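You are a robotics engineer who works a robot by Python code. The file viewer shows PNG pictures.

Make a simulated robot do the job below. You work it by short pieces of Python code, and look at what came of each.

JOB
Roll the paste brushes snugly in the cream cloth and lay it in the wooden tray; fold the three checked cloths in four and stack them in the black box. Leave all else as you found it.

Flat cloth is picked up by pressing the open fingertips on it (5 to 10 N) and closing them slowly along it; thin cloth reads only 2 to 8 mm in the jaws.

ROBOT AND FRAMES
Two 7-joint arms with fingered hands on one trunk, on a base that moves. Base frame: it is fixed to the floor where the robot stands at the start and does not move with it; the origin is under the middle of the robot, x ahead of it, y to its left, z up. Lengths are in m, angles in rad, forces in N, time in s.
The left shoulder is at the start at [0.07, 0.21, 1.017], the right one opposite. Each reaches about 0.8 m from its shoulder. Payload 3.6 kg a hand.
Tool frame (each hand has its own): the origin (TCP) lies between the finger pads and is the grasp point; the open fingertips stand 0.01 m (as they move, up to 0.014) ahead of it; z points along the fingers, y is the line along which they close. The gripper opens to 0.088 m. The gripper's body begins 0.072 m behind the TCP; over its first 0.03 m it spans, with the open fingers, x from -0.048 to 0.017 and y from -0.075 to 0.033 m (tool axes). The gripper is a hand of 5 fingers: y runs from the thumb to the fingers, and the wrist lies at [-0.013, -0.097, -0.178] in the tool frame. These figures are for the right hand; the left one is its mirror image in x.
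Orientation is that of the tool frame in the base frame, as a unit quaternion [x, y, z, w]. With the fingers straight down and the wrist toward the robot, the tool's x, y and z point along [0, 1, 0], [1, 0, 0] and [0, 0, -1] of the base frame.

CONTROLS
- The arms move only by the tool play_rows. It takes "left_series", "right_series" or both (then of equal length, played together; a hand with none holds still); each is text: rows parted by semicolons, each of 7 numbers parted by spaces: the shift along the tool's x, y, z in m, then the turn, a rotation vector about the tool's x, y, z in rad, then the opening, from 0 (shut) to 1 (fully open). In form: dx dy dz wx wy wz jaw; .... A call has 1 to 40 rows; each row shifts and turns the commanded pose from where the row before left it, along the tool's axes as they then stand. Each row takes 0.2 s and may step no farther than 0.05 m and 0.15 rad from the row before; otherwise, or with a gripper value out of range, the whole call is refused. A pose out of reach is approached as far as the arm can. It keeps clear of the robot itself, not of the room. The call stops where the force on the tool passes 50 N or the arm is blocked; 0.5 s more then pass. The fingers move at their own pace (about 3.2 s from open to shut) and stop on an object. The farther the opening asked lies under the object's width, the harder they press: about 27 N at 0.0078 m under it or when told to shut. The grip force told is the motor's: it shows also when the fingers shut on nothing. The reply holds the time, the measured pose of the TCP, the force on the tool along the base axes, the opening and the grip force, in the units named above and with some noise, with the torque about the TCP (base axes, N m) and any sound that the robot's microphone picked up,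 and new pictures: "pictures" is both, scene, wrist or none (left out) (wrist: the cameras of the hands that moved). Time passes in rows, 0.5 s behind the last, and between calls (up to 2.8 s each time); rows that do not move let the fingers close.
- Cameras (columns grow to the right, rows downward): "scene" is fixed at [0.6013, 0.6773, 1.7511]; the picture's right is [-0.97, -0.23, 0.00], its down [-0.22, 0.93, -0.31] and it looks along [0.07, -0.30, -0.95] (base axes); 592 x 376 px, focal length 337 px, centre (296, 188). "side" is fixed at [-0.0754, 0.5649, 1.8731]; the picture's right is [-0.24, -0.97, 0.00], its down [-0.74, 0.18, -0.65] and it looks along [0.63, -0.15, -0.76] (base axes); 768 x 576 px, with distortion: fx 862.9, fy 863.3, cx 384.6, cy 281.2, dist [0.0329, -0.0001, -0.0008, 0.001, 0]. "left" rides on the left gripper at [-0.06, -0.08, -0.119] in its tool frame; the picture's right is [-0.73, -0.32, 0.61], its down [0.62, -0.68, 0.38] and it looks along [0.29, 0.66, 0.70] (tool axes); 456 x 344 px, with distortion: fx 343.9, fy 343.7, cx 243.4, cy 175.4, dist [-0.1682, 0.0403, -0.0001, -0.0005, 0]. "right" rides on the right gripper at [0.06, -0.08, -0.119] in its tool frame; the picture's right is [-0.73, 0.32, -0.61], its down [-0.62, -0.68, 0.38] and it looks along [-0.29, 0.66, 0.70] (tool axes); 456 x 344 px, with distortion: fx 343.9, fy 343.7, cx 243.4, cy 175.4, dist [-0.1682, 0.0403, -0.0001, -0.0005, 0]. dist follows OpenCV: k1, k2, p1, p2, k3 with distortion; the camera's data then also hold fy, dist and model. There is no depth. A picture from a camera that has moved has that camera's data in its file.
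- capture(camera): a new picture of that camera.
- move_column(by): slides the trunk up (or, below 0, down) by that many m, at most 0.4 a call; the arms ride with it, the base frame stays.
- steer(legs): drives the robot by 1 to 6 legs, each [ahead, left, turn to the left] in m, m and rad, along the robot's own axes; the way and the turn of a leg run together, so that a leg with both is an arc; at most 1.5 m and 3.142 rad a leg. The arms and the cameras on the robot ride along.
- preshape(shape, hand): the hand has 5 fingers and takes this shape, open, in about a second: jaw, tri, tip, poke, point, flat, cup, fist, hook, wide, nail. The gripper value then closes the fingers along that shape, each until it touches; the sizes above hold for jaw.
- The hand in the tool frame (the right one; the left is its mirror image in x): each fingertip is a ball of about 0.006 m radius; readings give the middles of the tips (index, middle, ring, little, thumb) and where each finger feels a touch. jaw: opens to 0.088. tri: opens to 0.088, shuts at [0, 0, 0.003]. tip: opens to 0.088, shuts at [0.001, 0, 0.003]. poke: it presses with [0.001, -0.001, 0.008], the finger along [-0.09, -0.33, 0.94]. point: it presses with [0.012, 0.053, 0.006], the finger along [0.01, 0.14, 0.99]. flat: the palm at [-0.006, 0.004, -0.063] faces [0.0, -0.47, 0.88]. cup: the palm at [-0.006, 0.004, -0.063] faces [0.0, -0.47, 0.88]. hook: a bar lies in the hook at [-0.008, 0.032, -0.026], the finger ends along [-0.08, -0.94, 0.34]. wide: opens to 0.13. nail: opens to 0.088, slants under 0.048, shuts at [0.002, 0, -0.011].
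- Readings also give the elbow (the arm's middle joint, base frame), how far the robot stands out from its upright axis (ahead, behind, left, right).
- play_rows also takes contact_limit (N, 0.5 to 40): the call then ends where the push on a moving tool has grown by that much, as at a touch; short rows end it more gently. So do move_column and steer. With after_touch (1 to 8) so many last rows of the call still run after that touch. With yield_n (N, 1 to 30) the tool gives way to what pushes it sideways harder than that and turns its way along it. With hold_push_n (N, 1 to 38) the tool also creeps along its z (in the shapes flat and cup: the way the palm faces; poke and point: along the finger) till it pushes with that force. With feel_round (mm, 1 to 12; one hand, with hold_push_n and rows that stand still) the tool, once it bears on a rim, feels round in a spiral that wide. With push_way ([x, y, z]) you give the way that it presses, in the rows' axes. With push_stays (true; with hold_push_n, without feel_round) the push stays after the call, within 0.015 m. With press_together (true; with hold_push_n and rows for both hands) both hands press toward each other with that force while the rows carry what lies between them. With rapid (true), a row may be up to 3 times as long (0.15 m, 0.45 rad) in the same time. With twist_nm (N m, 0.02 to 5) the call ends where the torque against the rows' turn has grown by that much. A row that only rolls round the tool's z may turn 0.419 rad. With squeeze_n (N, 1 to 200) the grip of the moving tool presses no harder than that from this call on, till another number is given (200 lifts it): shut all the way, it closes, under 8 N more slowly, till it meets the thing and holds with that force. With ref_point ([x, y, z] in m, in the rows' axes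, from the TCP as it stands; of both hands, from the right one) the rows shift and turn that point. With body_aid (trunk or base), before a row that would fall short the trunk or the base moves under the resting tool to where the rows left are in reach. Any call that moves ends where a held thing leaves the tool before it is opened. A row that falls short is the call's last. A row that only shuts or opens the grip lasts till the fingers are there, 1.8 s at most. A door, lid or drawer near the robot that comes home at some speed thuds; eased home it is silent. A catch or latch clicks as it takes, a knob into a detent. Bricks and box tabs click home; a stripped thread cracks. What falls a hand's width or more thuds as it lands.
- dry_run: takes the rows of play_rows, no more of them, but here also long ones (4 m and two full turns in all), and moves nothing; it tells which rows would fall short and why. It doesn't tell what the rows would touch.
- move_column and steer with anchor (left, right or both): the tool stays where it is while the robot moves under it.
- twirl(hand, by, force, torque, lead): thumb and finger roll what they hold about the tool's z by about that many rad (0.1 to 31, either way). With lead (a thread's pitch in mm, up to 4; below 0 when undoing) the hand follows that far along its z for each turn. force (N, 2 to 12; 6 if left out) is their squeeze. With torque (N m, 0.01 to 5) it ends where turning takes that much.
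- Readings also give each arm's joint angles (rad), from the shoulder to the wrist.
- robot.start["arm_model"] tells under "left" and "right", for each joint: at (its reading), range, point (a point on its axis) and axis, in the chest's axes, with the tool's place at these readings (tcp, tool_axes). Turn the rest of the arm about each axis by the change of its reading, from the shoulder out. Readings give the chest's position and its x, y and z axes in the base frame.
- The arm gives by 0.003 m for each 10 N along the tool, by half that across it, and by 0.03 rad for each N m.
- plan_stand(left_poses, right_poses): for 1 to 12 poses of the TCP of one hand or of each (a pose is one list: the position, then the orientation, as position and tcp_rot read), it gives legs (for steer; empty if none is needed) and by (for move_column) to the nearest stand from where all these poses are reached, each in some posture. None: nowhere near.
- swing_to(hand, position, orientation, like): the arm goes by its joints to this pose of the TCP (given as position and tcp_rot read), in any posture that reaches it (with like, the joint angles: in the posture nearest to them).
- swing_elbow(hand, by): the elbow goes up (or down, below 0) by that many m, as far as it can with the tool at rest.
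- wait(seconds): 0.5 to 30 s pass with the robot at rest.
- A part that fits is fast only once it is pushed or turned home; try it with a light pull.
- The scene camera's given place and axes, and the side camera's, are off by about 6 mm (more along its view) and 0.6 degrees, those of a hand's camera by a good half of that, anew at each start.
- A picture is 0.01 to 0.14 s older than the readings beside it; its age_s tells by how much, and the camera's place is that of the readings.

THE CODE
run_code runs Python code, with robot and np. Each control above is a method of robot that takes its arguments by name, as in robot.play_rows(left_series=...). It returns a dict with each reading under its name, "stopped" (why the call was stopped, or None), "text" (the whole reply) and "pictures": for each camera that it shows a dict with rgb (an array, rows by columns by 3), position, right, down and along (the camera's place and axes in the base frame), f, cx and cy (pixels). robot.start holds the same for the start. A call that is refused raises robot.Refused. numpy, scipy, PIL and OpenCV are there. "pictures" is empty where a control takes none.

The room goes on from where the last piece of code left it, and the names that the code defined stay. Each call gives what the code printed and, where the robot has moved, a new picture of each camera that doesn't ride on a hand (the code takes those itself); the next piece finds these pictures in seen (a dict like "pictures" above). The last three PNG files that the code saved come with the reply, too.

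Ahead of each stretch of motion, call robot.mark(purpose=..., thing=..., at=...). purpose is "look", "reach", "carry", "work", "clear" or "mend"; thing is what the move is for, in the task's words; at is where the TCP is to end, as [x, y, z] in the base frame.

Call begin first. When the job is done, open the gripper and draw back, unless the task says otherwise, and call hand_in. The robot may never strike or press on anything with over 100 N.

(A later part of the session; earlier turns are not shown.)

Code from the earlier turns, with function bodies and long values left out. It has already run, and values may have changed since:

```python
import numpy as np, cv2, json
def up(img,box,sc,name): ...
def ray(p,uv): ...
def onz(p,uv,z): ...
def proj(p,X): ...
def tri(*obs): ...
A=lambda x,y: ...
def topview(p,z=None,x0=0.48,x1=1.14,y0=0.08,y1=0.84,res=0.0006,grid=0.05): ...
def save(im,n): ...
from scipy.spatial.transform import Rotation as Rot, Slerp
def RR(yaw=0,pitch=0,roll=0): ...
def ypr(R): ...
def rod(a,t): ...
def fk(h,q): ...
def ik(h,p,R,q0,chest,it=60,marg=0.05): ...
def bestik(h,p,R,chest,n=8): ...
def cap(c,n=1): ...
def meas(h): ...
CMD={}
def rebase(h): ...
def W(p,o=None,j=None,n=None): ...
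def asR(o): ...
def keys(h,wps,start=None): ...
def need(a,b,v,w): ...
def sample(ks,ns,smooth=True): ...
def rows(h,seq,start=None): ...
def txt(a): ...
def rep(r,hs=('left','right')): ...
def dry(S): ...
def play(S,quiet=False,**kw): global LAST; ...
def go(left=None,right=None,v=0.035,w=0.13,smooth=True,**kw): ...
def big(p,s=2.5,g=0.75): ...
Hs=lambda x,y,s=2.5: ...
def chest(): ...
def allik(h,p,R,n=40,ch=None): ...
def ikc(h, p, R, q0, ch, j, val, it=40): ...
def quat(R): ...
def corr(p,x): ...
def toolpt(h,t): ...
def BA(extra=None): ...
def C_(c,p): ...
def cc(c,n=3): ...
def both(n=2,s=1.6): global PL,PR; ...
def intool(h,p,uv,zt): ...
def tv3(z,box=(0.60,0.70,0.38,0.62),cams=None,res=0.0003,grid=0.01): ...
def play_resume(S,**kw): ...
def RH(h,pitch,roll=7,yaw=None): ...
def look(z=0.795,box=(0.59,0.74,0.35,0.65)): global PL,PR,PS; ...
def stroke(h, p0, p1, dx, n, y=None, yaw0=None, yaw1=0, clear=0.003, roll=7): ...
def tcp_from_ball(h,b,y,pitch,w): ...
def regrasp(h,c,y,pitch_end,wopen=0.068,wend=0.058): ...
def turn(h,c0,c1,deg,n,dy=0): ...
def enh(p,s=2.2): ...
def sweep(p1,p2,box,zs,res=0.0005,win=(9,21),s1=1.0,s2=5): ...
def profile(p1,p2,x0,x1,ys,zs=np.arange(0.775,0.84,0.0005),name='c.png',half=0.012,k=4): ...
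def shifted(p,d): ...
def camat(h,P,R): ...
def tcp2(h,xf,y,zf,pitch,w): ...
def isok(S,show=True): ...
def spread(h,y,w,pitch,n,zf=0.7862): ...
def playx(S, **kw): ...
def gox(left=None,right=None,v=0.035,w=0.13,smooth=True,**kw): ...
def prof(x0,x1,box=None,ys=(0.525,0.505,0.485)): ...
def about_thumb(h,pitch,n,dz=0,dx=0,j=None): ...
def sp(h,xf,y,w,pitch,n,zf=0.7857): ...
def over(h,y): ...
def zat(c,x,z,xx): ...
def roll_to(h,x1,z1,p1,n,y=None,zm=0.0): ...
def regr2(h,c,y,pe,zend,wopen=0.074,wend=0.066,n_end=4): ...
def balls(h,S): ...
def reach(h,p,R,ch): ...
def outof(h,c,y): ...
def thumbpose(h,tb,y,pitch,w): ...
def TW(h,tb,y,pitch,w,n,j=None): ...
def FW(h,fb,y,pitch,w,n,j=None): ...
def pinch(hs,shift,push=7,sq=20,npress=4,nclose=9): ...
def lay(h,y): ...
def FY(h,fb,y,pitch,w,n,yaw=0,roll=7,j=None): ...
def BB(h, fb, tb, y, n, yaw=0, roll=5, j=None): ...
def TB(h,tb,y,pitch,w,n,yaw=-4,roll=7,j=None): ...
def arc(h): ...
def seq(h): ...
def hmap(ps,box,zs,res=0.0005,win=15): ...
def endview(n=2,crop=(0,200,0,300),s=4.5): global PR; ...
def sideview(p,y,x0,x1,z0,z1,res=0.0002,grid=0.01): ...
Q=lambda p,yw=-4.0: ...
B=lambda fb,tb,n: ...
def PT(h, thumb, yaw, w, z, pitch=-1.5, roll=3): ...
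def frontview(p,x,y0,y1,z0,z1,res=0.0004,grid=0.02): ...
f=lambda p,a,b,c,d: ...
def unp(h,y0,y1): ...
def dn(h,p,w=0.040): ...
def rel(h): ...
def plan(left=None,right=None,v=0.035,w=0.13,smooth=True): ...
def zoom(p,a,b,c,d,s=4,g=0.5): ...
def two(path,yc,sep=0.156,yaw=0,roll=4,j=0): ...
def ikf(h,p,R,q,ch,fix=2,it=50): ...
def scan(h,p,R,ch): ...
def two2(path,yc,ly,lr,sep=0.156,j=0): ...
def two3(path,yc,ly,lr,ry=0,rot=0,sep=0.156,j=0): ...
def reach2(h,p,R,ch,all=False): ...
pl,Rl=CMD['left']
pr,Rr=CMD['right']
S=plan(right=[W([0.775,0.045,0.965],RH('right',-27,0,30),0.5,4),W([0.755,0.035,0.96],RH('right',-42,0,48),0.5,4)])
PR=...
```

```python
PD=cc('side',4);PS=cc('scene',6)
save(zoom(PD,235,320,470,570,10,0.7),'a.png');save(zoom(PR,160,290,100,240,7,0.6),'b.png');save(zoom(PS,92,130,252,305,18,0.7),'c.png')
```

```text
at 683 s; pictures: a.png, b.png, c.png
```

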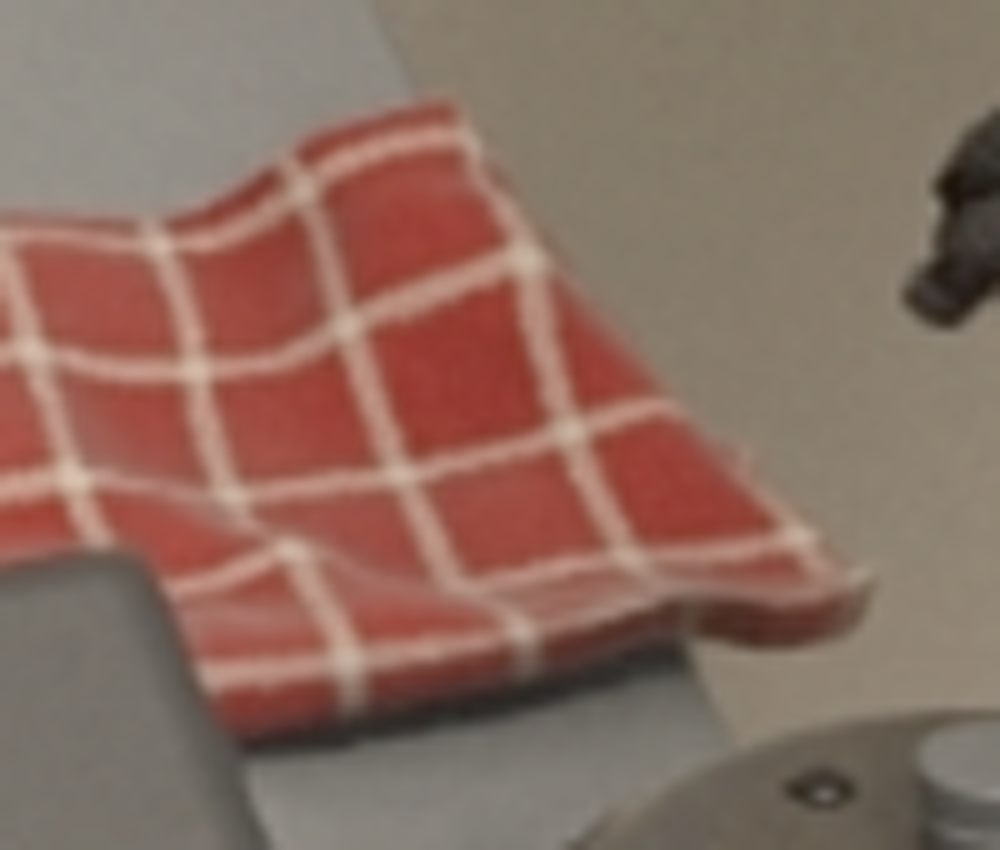

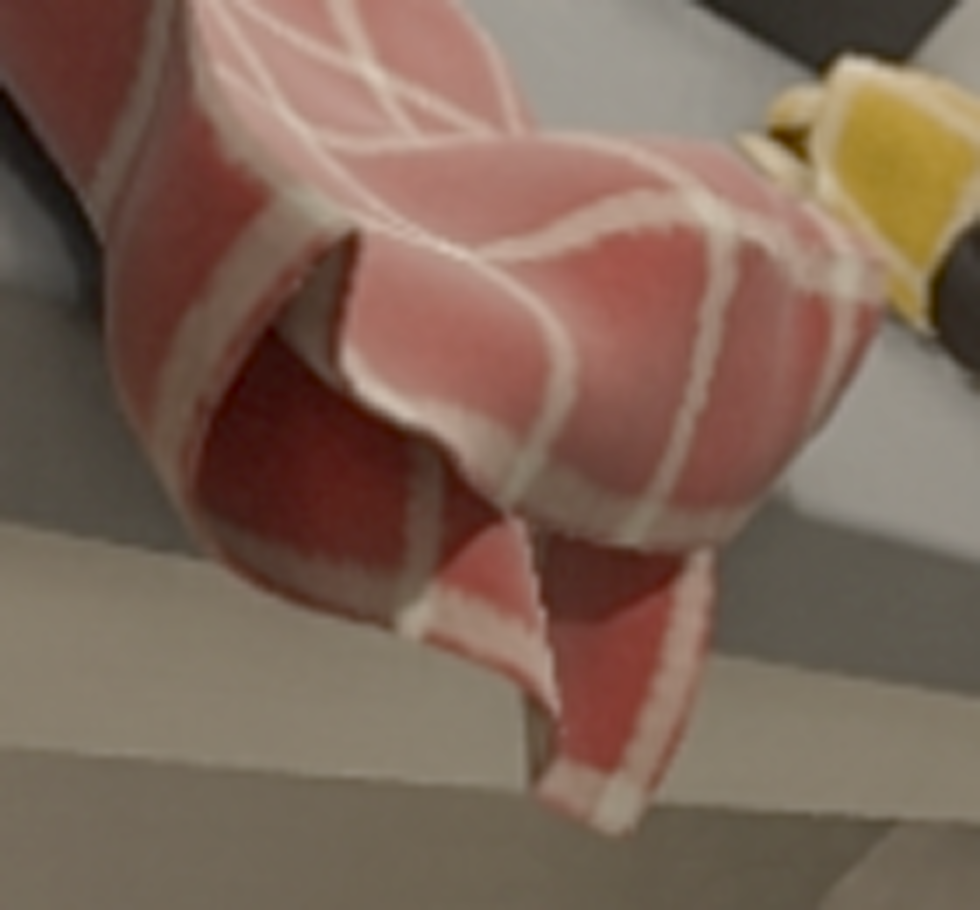

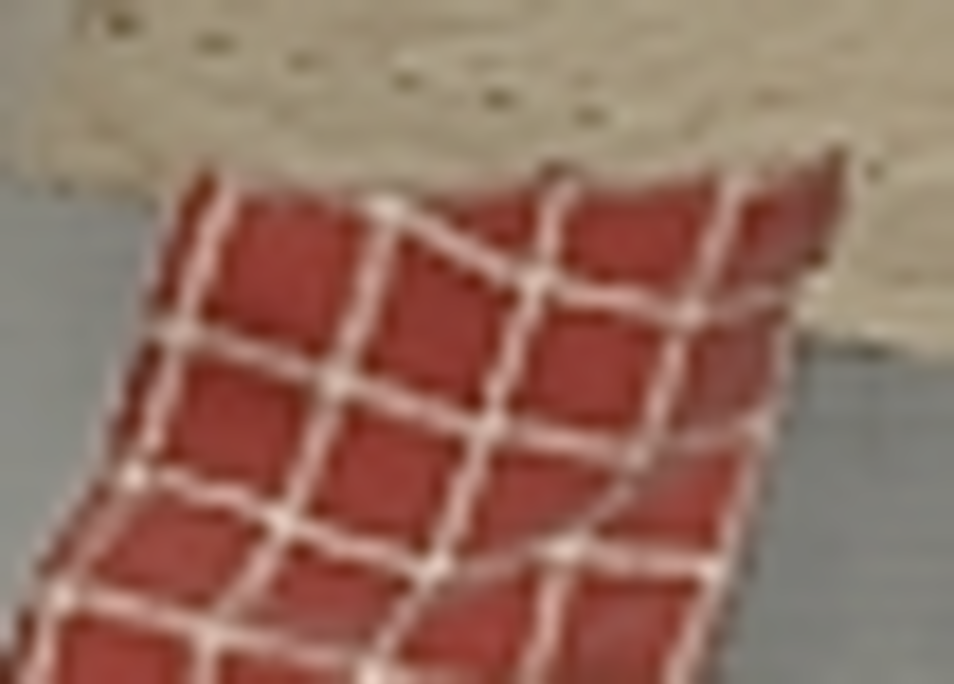

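```python
sd=lambda u,v:(PD,(470+u/10-0.45,235+v/10-0.45));rt=lambda u,v:(PR,(100+u/7-0.43,160+v/7-0.43));sc=lambda u,v:(PS,(252+u/18-0.47,92+v/18-0.47))
for n,o in dict(tip=[sd(865,575),rt(355,232),sc(835,155)],A=[sd(527,258),rt(710,208),sc(385,207)],B=[sd(570,435),rt(480,258),sc(538,280)],h4=[sd(797,537),rt(350,375)],A1=[sd(465,140),rt(845,275)],bump=[sd(740,455),rt(550,705)]).items():
    X,e=tri(*o);print(n,X.round(4),round(e,4))
def ony(p,uv,y):
    r=ray(p,uv);o=np.array(p['position']);return o+r*(y-o[1])/r[1]
for n,uv in dict(top3=(515,495),top2=(645,535),bot_mid=(410,625),bot1=(200,520),botwave=(555,715),botcorner=(620,820)).items():
    print(n,[ony(*rt(*uv),y).round(3) for y in (0.075,0.085,0.095)])
```

```text
tip [0.7329 0.078  0.8028] 0.001
A [0.8085 0.1087 0.8051] 0.0011
B [0.782  0.108  0.7908] 0.0012
h4 [0.7489 0.0818 0.7912] 0.0016
A1 [0.8368 0.1096 0.8043] 0.0002
bump [0.7874 0.0734 0.7691] 0.0003
top3 [array([0.764, 0.075, 0.788]), array([0.779, 0.085, 0.782]), array([0.794, 0.095, 0.776])]
top2 [array([0.783, 0.075, 0.788]), array([0.8  , 0.085, 0.781]), array([0.817, 0.095, 0.775])]
bot_mid [array([0.765, 0.075, 0.774]), array([0.78 , 0.085, 0.766]), array([0.796, 0.095, 0.758])]
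bot1 [array([0.736, 0.075, 0.78 ]), array([0.749, 0.085, 0.773]), array([0.761, 0.095, 0.765])]
botwave [array([0.792, 0.075, 0.767]), array([0.811, 0.085, 0.758]), array([0.829, 0.095, 0.75 ])]
botcorner [array([0.817, 0.075, 0.754]), array([0.837, 0.085, 0.745]), array([0.858, 0.095, 0.735])]
at 683 s; pictures: none, as the robot has not moved
```

```python
def T3(h,tb,Q,w,n,j=None): return W(np.array(tb)-Q@np.array([0,-w/2-0.0065,0.003]),Q,w/0.088 if j is None else j,n)
QE=RH('right',-54,0,48)
robot.mark(purpose='reach',thing='red checked cloth: overhanging end',at=[0.78,0.094,0.79])
S=plan(right=[T3('right',[0.750,0.050,0.755],QE,0.06,4),T3('right',[0.772,0.087,0.755],QE,0.058,4)])
print(S['right'][-1][0])
if isok(S):
    r=play(S,contact_limit=5)
    PR=cc('right',2);save(big(PR,2.5,0.6),'a.png')
```

```text
[0.7843 0.1007 0.7855]
t 686.9 stopped None {'chest position': [0.3027, 0.4737, 1.1569]}
  right [0.7841 0.1012 0.7842] ypr [ 48.3 -53.9  -0.2] err mm [-0.2  0.5 -1.3] F [0.0, -0.6, 1.1] w 0.0571 g 0.0 q [ 0.88  1.09 -1.89  1.    0.76  1.28  0.54] el [0.49, 0.004, 1.044] {"right joints allow a turn about the tool's z of": [1.92, -0.349]}
at 687 s; pictures: scene, side, a.png
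```

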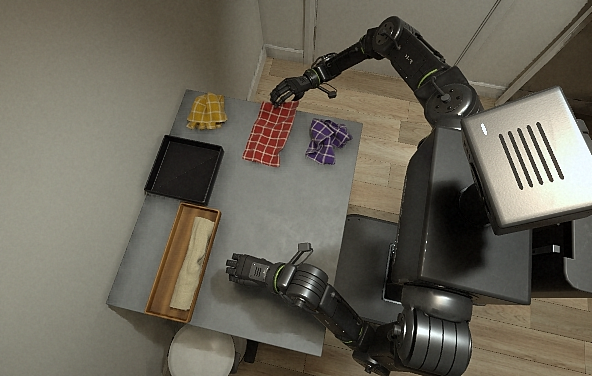

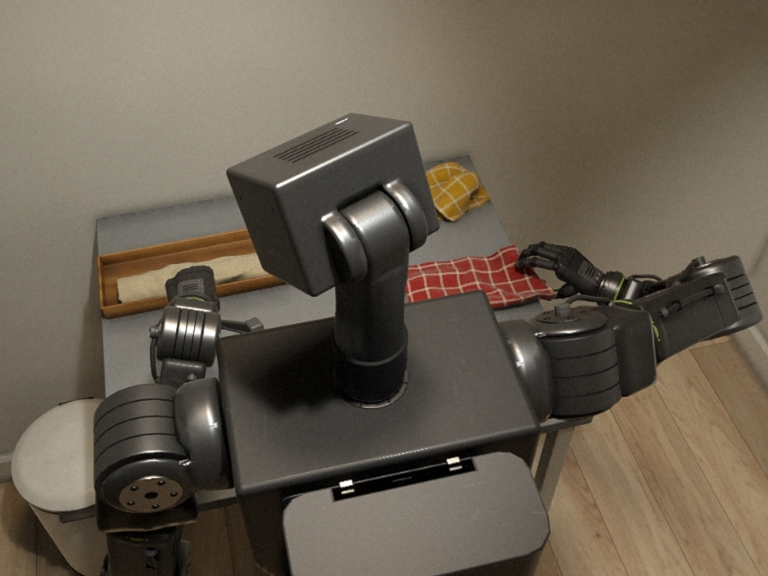

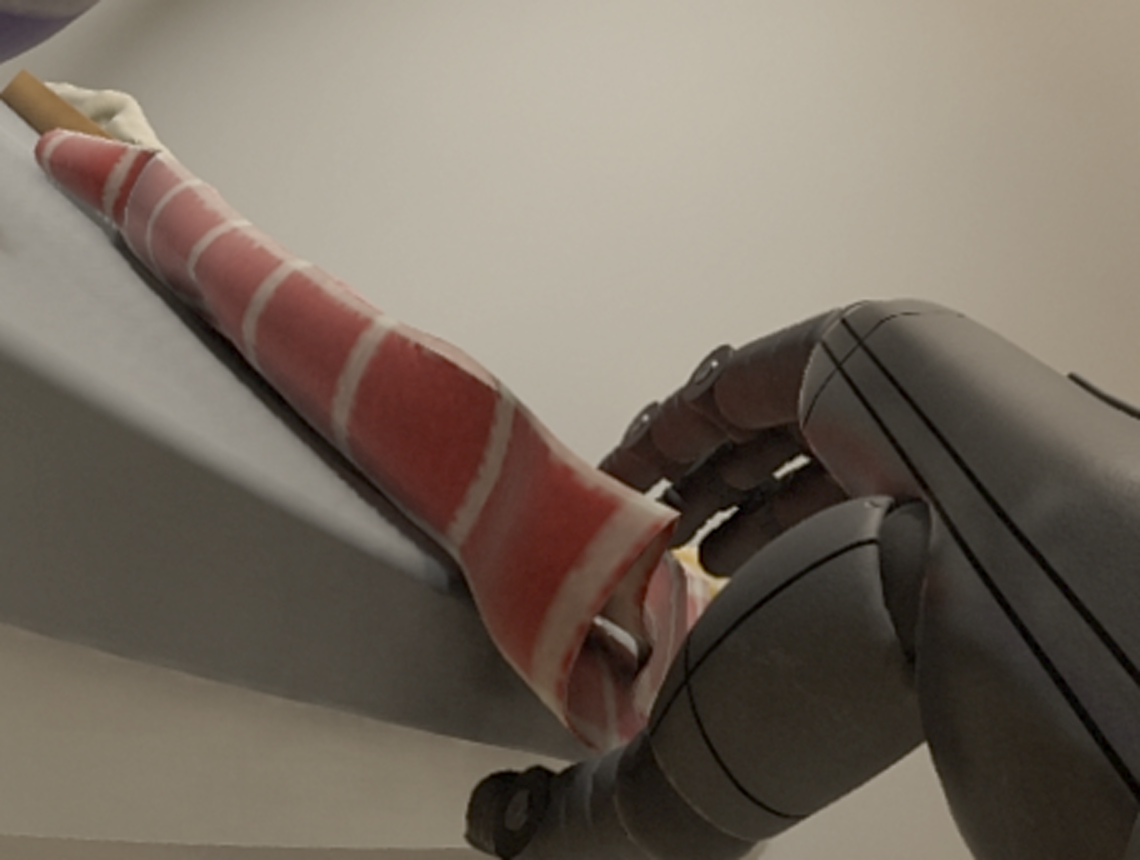

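```python
S=plan(right=[T3('right',[0.776,0.0895,0.774],QE,0.032,5),T3('right',[0.777,0.0905,0.783],QE,0.008,5,j=0),T3('right',[0.777,0.0905,0.783],QE,0.008,2,j=0)],smooth=False)
if isok(S):
    r=playx(S,squeeze_n=14)
    print(r['right_fingertips'])
    PR=cc('right',2);PD=cc('side',2);save(big(PR,2.5,0.6),'a.png');save(zoom(PD,215,325,440,600,6,0.7),'b.png')
```

```text
t 689.9 stopped None {'chest position': [0.3027, 0.4737, 1.1569]}
  right [0.7794 0.0936 0.7918] ypr [ 48.3 -54.   -0.2] err mm [-0.1  0.3 -1.5] F [0.2, 0.2, 1.3] w 0.0 g 13.7 q [ 0.89  1.12 -1.88  1.03  0.74  1.28  0.55] el [0.485, -0.001, 1.05] {'right_mean force': [0.21, 0.01, 1.24], "right joints allow a turn about the tool's z of": [1.92, -0.175]}
[[0.007, 0.0018, 0.0042], [-0.0109, 0.0049, 0.0043], [-0.0224, -0.0003, 0.0008], [-0.0359, 0.0007, -0.0101], [0.0, -0.0075, 0.0038]]
at 690 s; pictures: scene, side, a.png, b.png
```

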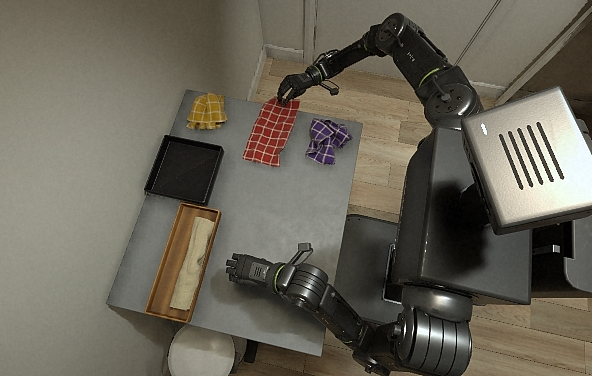

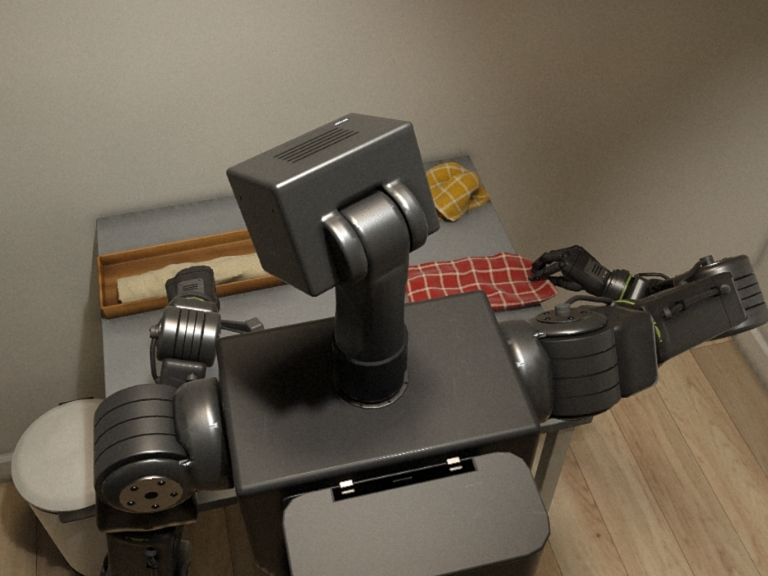

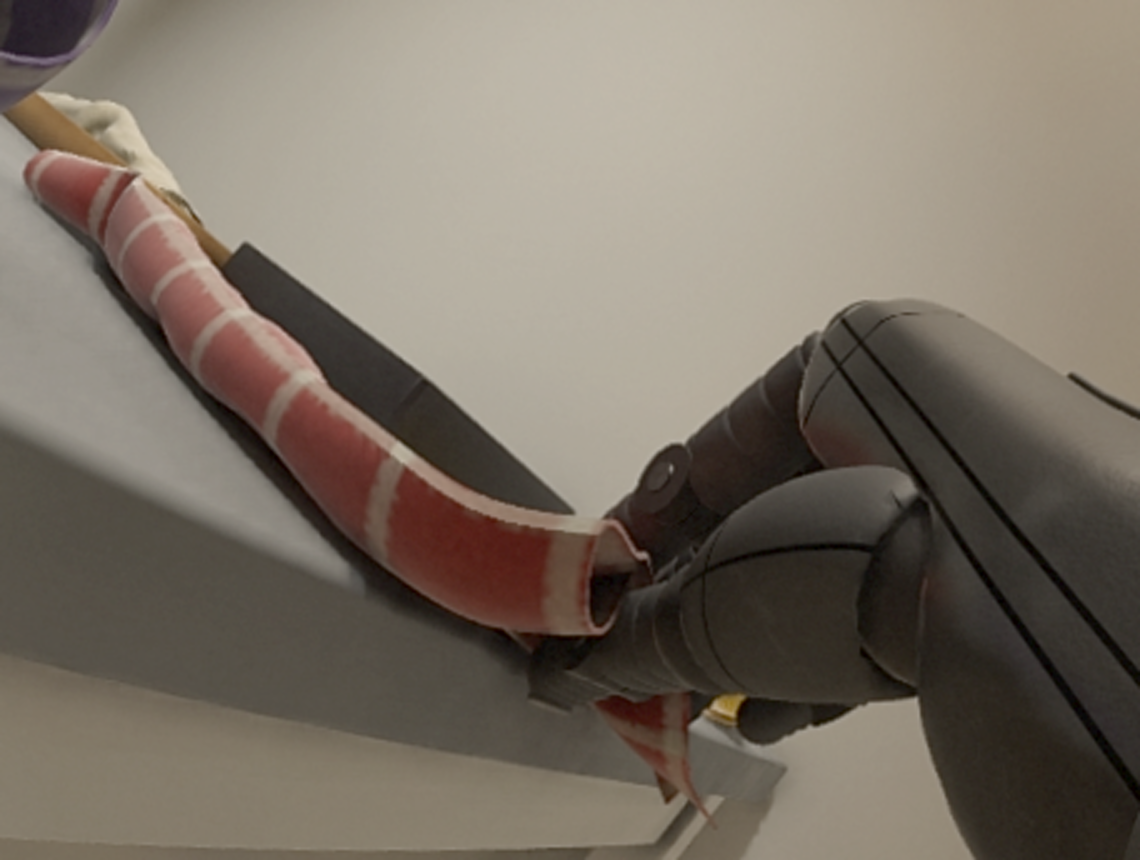

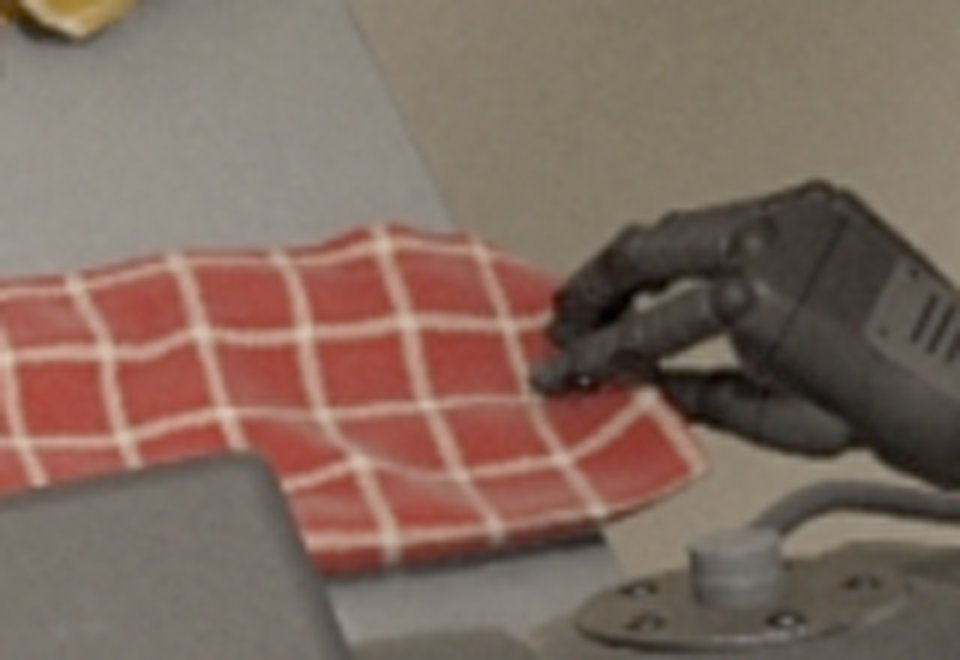

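```python
def QF(phi,skew=42,yaw=0):
    s,c=np.sin(np.radians(skew)),np.cos(np.radians(skew))
    Q=np.array([[-c,0,-s],[0,1,0],[s,0,-c]]).T
    return Rot.from_euler('ZX',[yaw,phi],degrees=True).as_matrix()@Q
print(ypr(QF(0)),ypr(QF(30)),QF(30)[:,2])
robot.mark(purpose='carry',thing='red checked cloth: to the black box',at=[0.90,0.28,1.06])
S=plan(right=[W([0.780,0.096,0.815],QE,0,2),W([0.784,0.125,0.88],QF(36,42,-8),0,4),W([0.795,0.19,0.97],QF(18,42,-3),0,4),W([0.83,0.25,1.045],QF(3),0,4),W([0.875,0.28,1.065],QF(0),0,3)],
       left=[W([0.742,0.62,0.923],RH('left',-22,4,0),0.35,2),W([0.76,0.615,0.925],RH('left',-22,6,-4),0.35,4),W([0.79,0.60,0.93],RH('left',-25,8,-8),0.35,4),W([0.82,0.59,0.93],RH('left',-28,10,-12),0.35,4),W([0.84,0.58,0.93],RH('left',-30,10,-15),0.35,3)])
if isok(S):
    r=play(S)
    PL,PR,PS,PD=cc('left',2),cc('right',2),cc('scene',2),cc('side',2)
    save(np.hstack([big(PL,1.7),big(PR,1.7)]),'a.png');save(np.hstack([zoom(PS,60,220,130,290,5,0.7),zoom(PD,130,330,370,570,4,0.7)]),'b.png')
```

```text
[ 90.   0. -42.] [ 90. -30. -42.] [ 0.6691  0.3716 -0.6436]
t 694.5 stopped None {'chest position': [0.3034, 0.4742, 1.1574]}
  left [0.8402 0.5811 0.9292] ypr [-14.7 -29.7 -10. ] err mm [ 0.2  1.1 -0.8] F [2.2, -0.2, -1.3] w 0.0309 g 0.0 q [ 0.19  0.25 -0.21  2.14  0.37 -1.07  0.16] el [0.457, 0.754, 0.87] {"left joints allow a turn about the tool's z of": [4.712, -0.524]}
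  right [0.874  0.2817 1.0636] ypr [ 90.4   0.  -41.9] err mm [-1.   1.7 -1.4] F [0.4, -2.8, 1.3] w 0.0 g 14.2 q [ 1.82  1.09 -1.74  1.86 -1.33  0.67  2.01] el [0.532, 0.005, 1.195] {"right joints allow a turn about the tool's z of": [0.524, -4.363]}
at 697 s; pictures: scene, side, a.png, b.png
```

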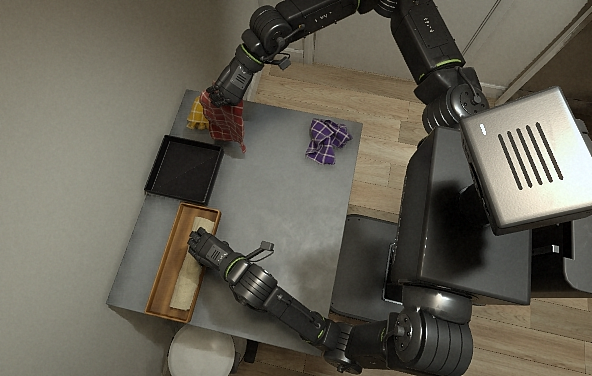

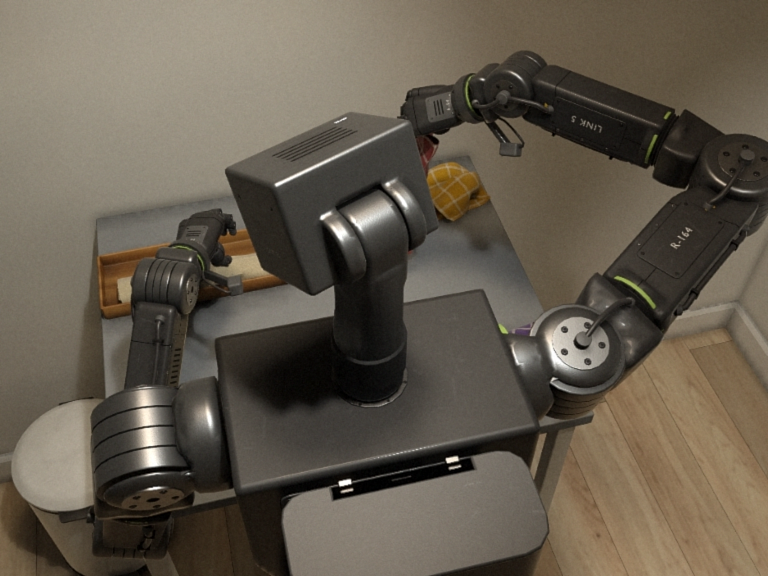

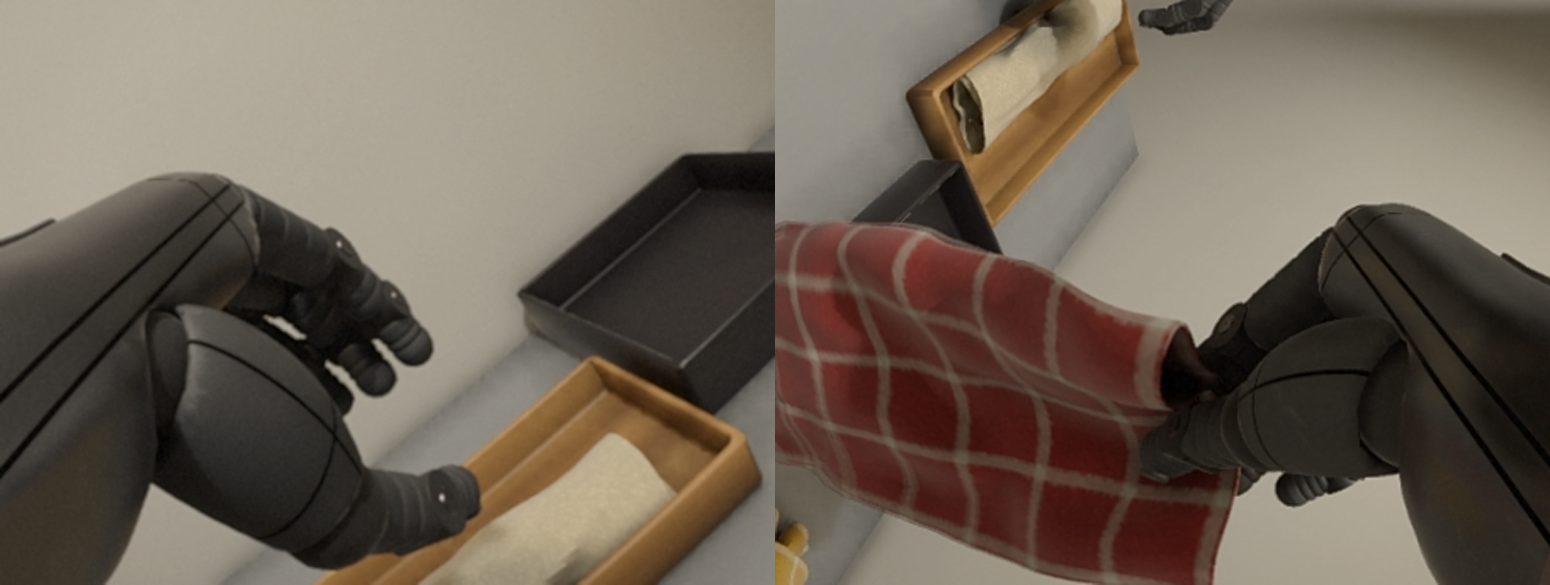

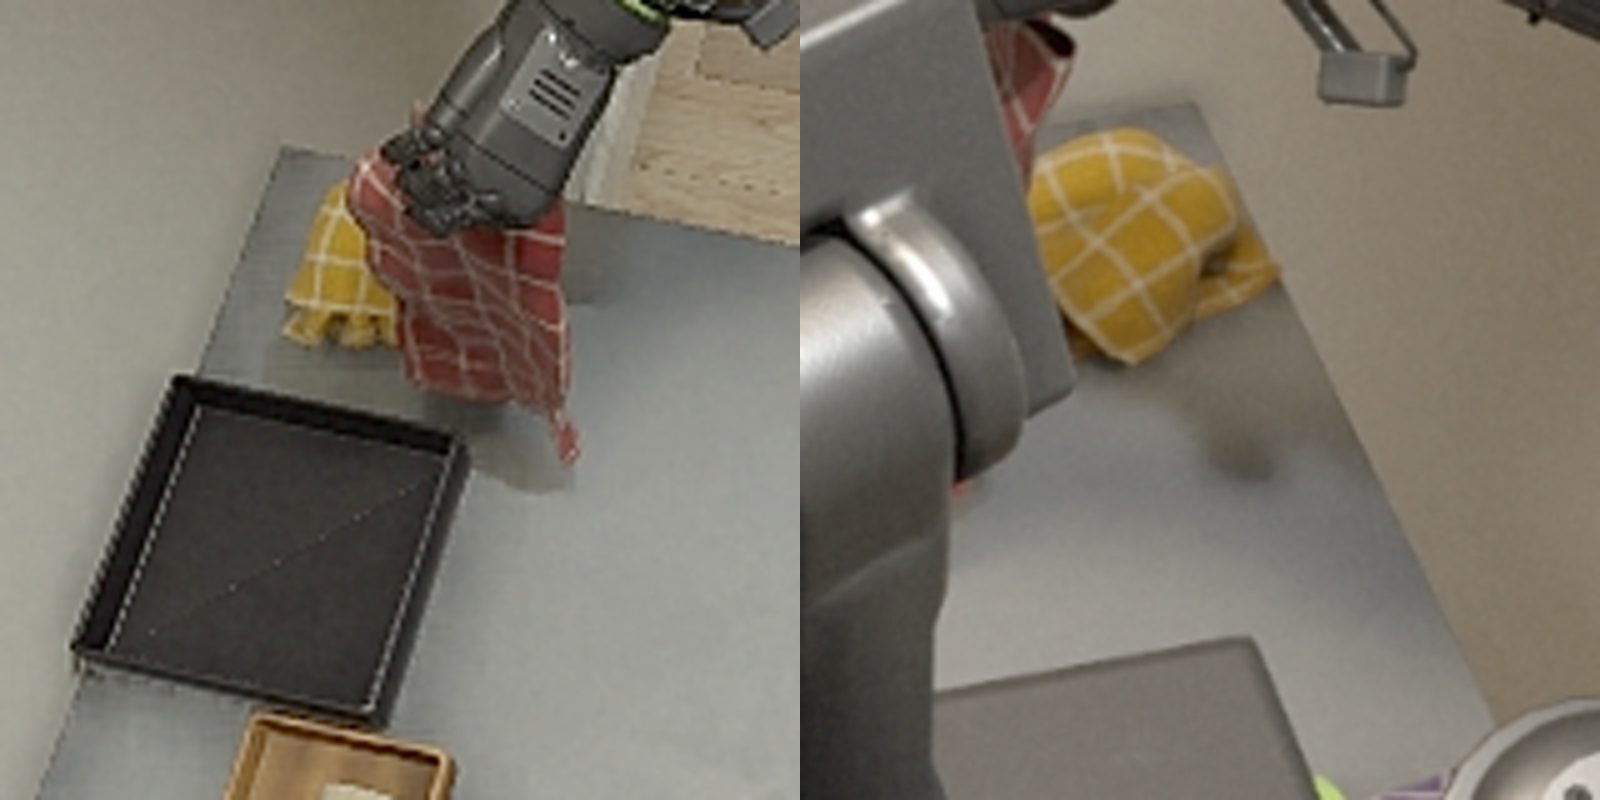

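```python
print(tri((PS,(244,152)),(PD,(410,252.5))))
for uv in [(211,136),(225,140),(238,141),(244,152)]:print([onz(PS,uv,z).round(3) for z in (0.83,0.85)])
robot.mark(purpose='carry',thing='red checked cloth: to the black box',at=[1.005,0.345,1.05])
S=plan(right=[W([0.95,0.32,1.068],QF(0),0,3),W([1.005,0.345,1.055],QF(0),0,4)])
if isok(S):
    r=play(S)
    PL,PR,PS,PD=cc('left',2),cc('right',2),cc('scene',2),cc('side',2)
    save(np.hstack([big(PL,1.7),big(PR,1.7)]),'a.png');save(np.hstack([zoom(PS,60,220,100,260,5,0.7),zoom(PD,60,260,230,430,4,0.7)]),'b.png')
```

```text
(array([0.8494, 0.2967, 0.825 ]), np.float64(0.00505847552182954))
[array([0.958, 0.276, 0.83 ]), array([0.95 , 0.284, 0.85 ])]
[array([0.913, 0.279, 0.83 ]), array([0.906, 0.287, 0.85 ])]
[array([0.874, 0.273, 0.83 ]), array([0.868, 0.282, 0.85 ])]
[array([0.847, 0.304, 0.83 ]), array([0.841, 0.312, 0.85 ])]
t 699.4 stopped None {'chest position': [0.3042, 0.4748, 1.1574]}
  right [1.0042 0.348  1.0534] ypr [ 90.4   0.2 -41.9] err mm [-0.8  3.  -1.6] F [-0.3, -2.6, 1.4] w 0.0 g 14.2 q [ 1.68  0.61 -1.63  1.22 -1.18  0.71  1.77] el [0.635, 0.111, 1.184] {"right joints allow a turn about the tool's z of": [0.349, -1.047]}
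at 700 s; pictures: scene, side, a.png, b.png
```

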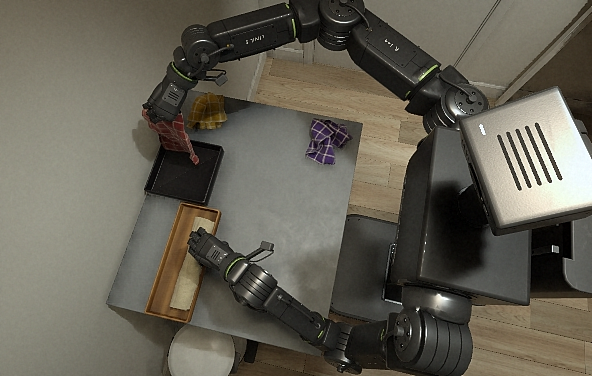

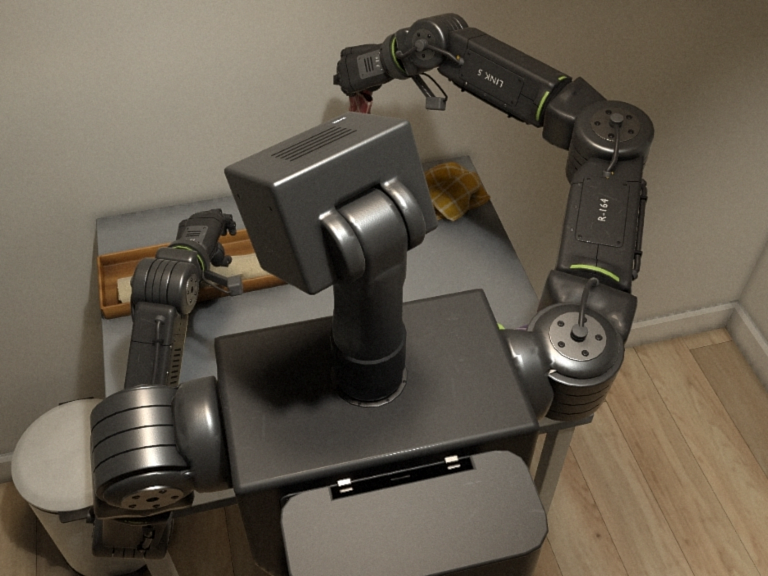

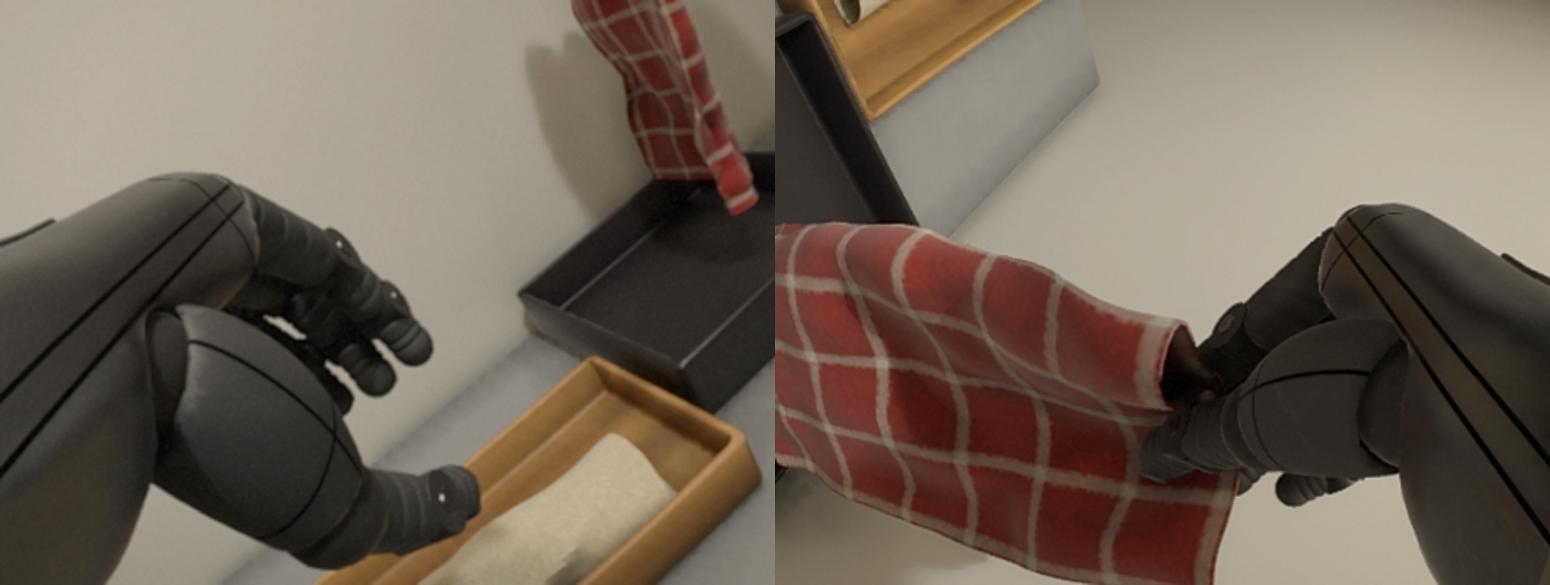

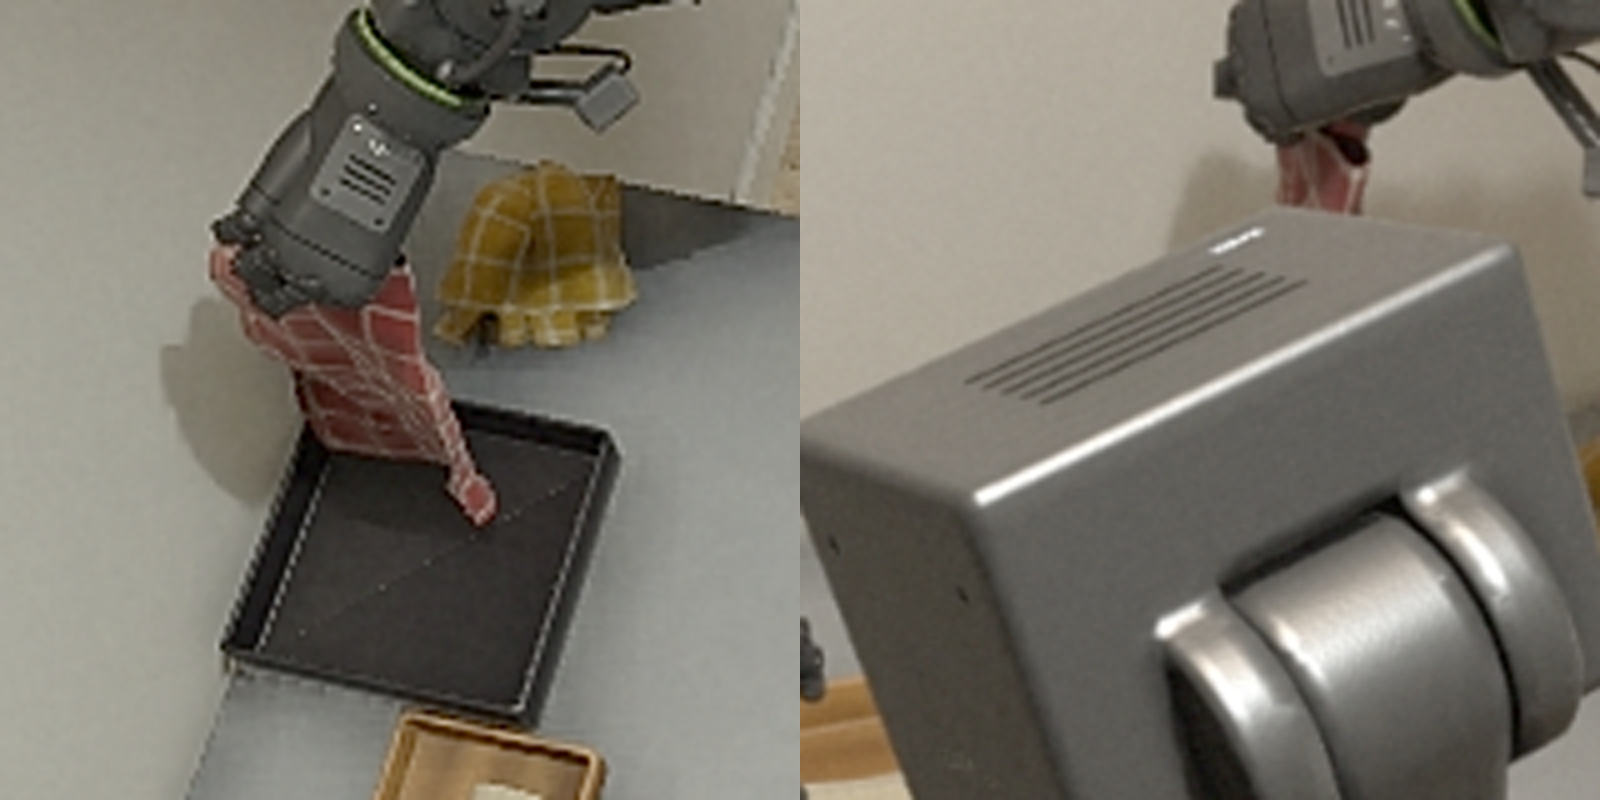

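```python
print(tri((PS,(165,150)),(PL,(385,105))),tri((PS,(197,165)),(PL,(435,125))),tri((PS,(187,152)),(PL,(419,106))))
save(zoom(PL,0,260,290,456,4,0.6),'a.png')
save(topview(PS,0.82,0.88,1.14,0.26,0.52,0.0004,0.02),'b.png')
print([onz(PL,(u/1.7,v/1.7),0.82).round(3) for u,v in[(520,295),(682,156),(685,368)]])
```

```text
(array([1.0758, 0.3496, 0.8319]), np.float64(0.001979758761159842)) (array([0.9695, 0.3742, 0.8292]), np.float64(0.0008537470174685012)) (array([1.0124, 0.3454, 0.8323]), np.float64(0.0029109733079623525))
[array([1.092, 0.479, 0.82 ]), array([1.101, 0.3  , 0.82 ]), array([0.915, 0.476, 0.82 ])]
at 700 s; pictures: a.png, b.png
```

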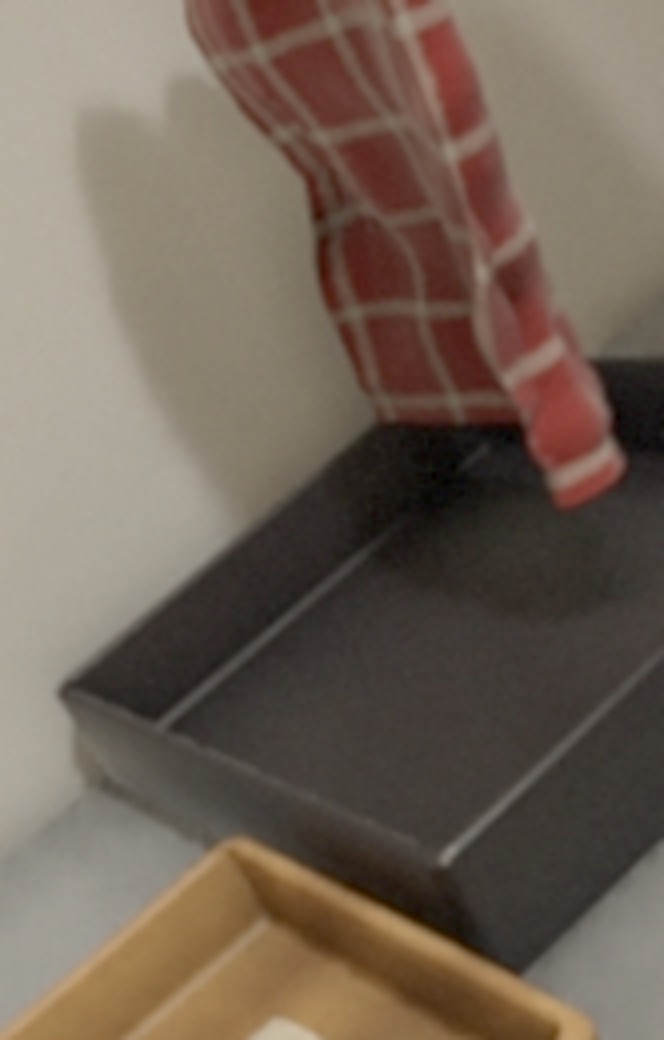

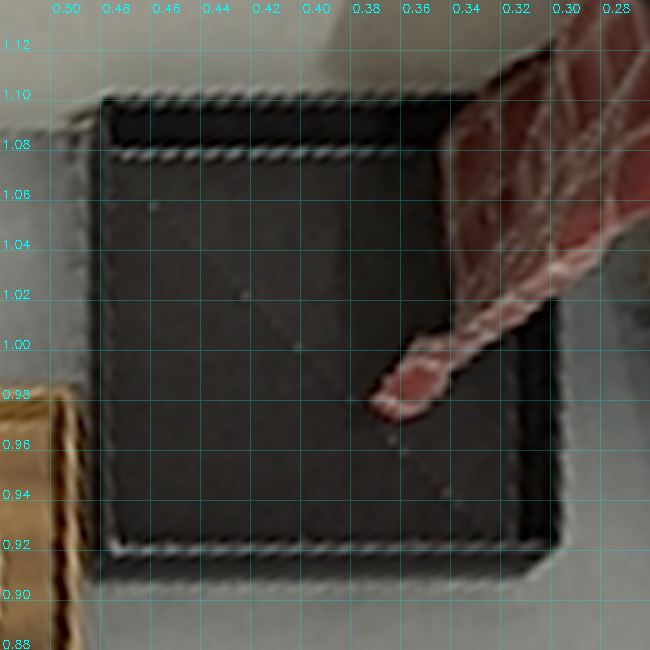

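```python
robot.mark(purpose='work',thing='red checked cloth: second fold, laid in the black box',at=[1.003,0.46,0.90])
ph1=[(0.997,0.326,1.02,0,3),(0.998,0.348,1.002,-3,2),(1.0,0.385,0.977,-5,3),(1.002,0.425,0.940,-4,3),(1.004,0.458,0.90,0,3)]
ph2=[(1.005,0.44,0.885,10,2),(1.006,0.395,0.865,22,3),(1.006,0.355,0.835,30,3),(1.006,0.345,0.815,32,2)]
mk=lambda L:[W([x,y,z],QF(f),0,n) for x,y,z,f,n in L]
print(isok(plan(right=mk(ph1+ph2))))
S=plan(right=mk(ph1))
if isok(S):
    r=play(S)
    PL,PR,PS=cc('left',2),cc('right',2),cc('scene',2)
    save(np.hstack([big(PL,1.7,0.6),big(PR,1.7,0.6)]),'a.png');save(zoom(PS,110,220,120,240,7,0.6),'b.png')
```

```text
True
t 703.1 stopped None {'chest position': [0.3043, 0.4753, 1.1572]}
  right [1.0027 0.4606 0.8985] ypr [ 90.3   0.1 -41.8] err mm [-1.3  2.6 -1.5] F [0.5, -3.2, 1.8] w 0.0 g 14.1 q [ 1.46  0.33 -1.78  1.08 -1.35  0.38  1.91] el [0.666, 0.191, 1.118] {"right joints allow a turn about the tool's z of": [0.0, -0.873]}
at 703 s; pictures: scene, side, a.png, b.png
```

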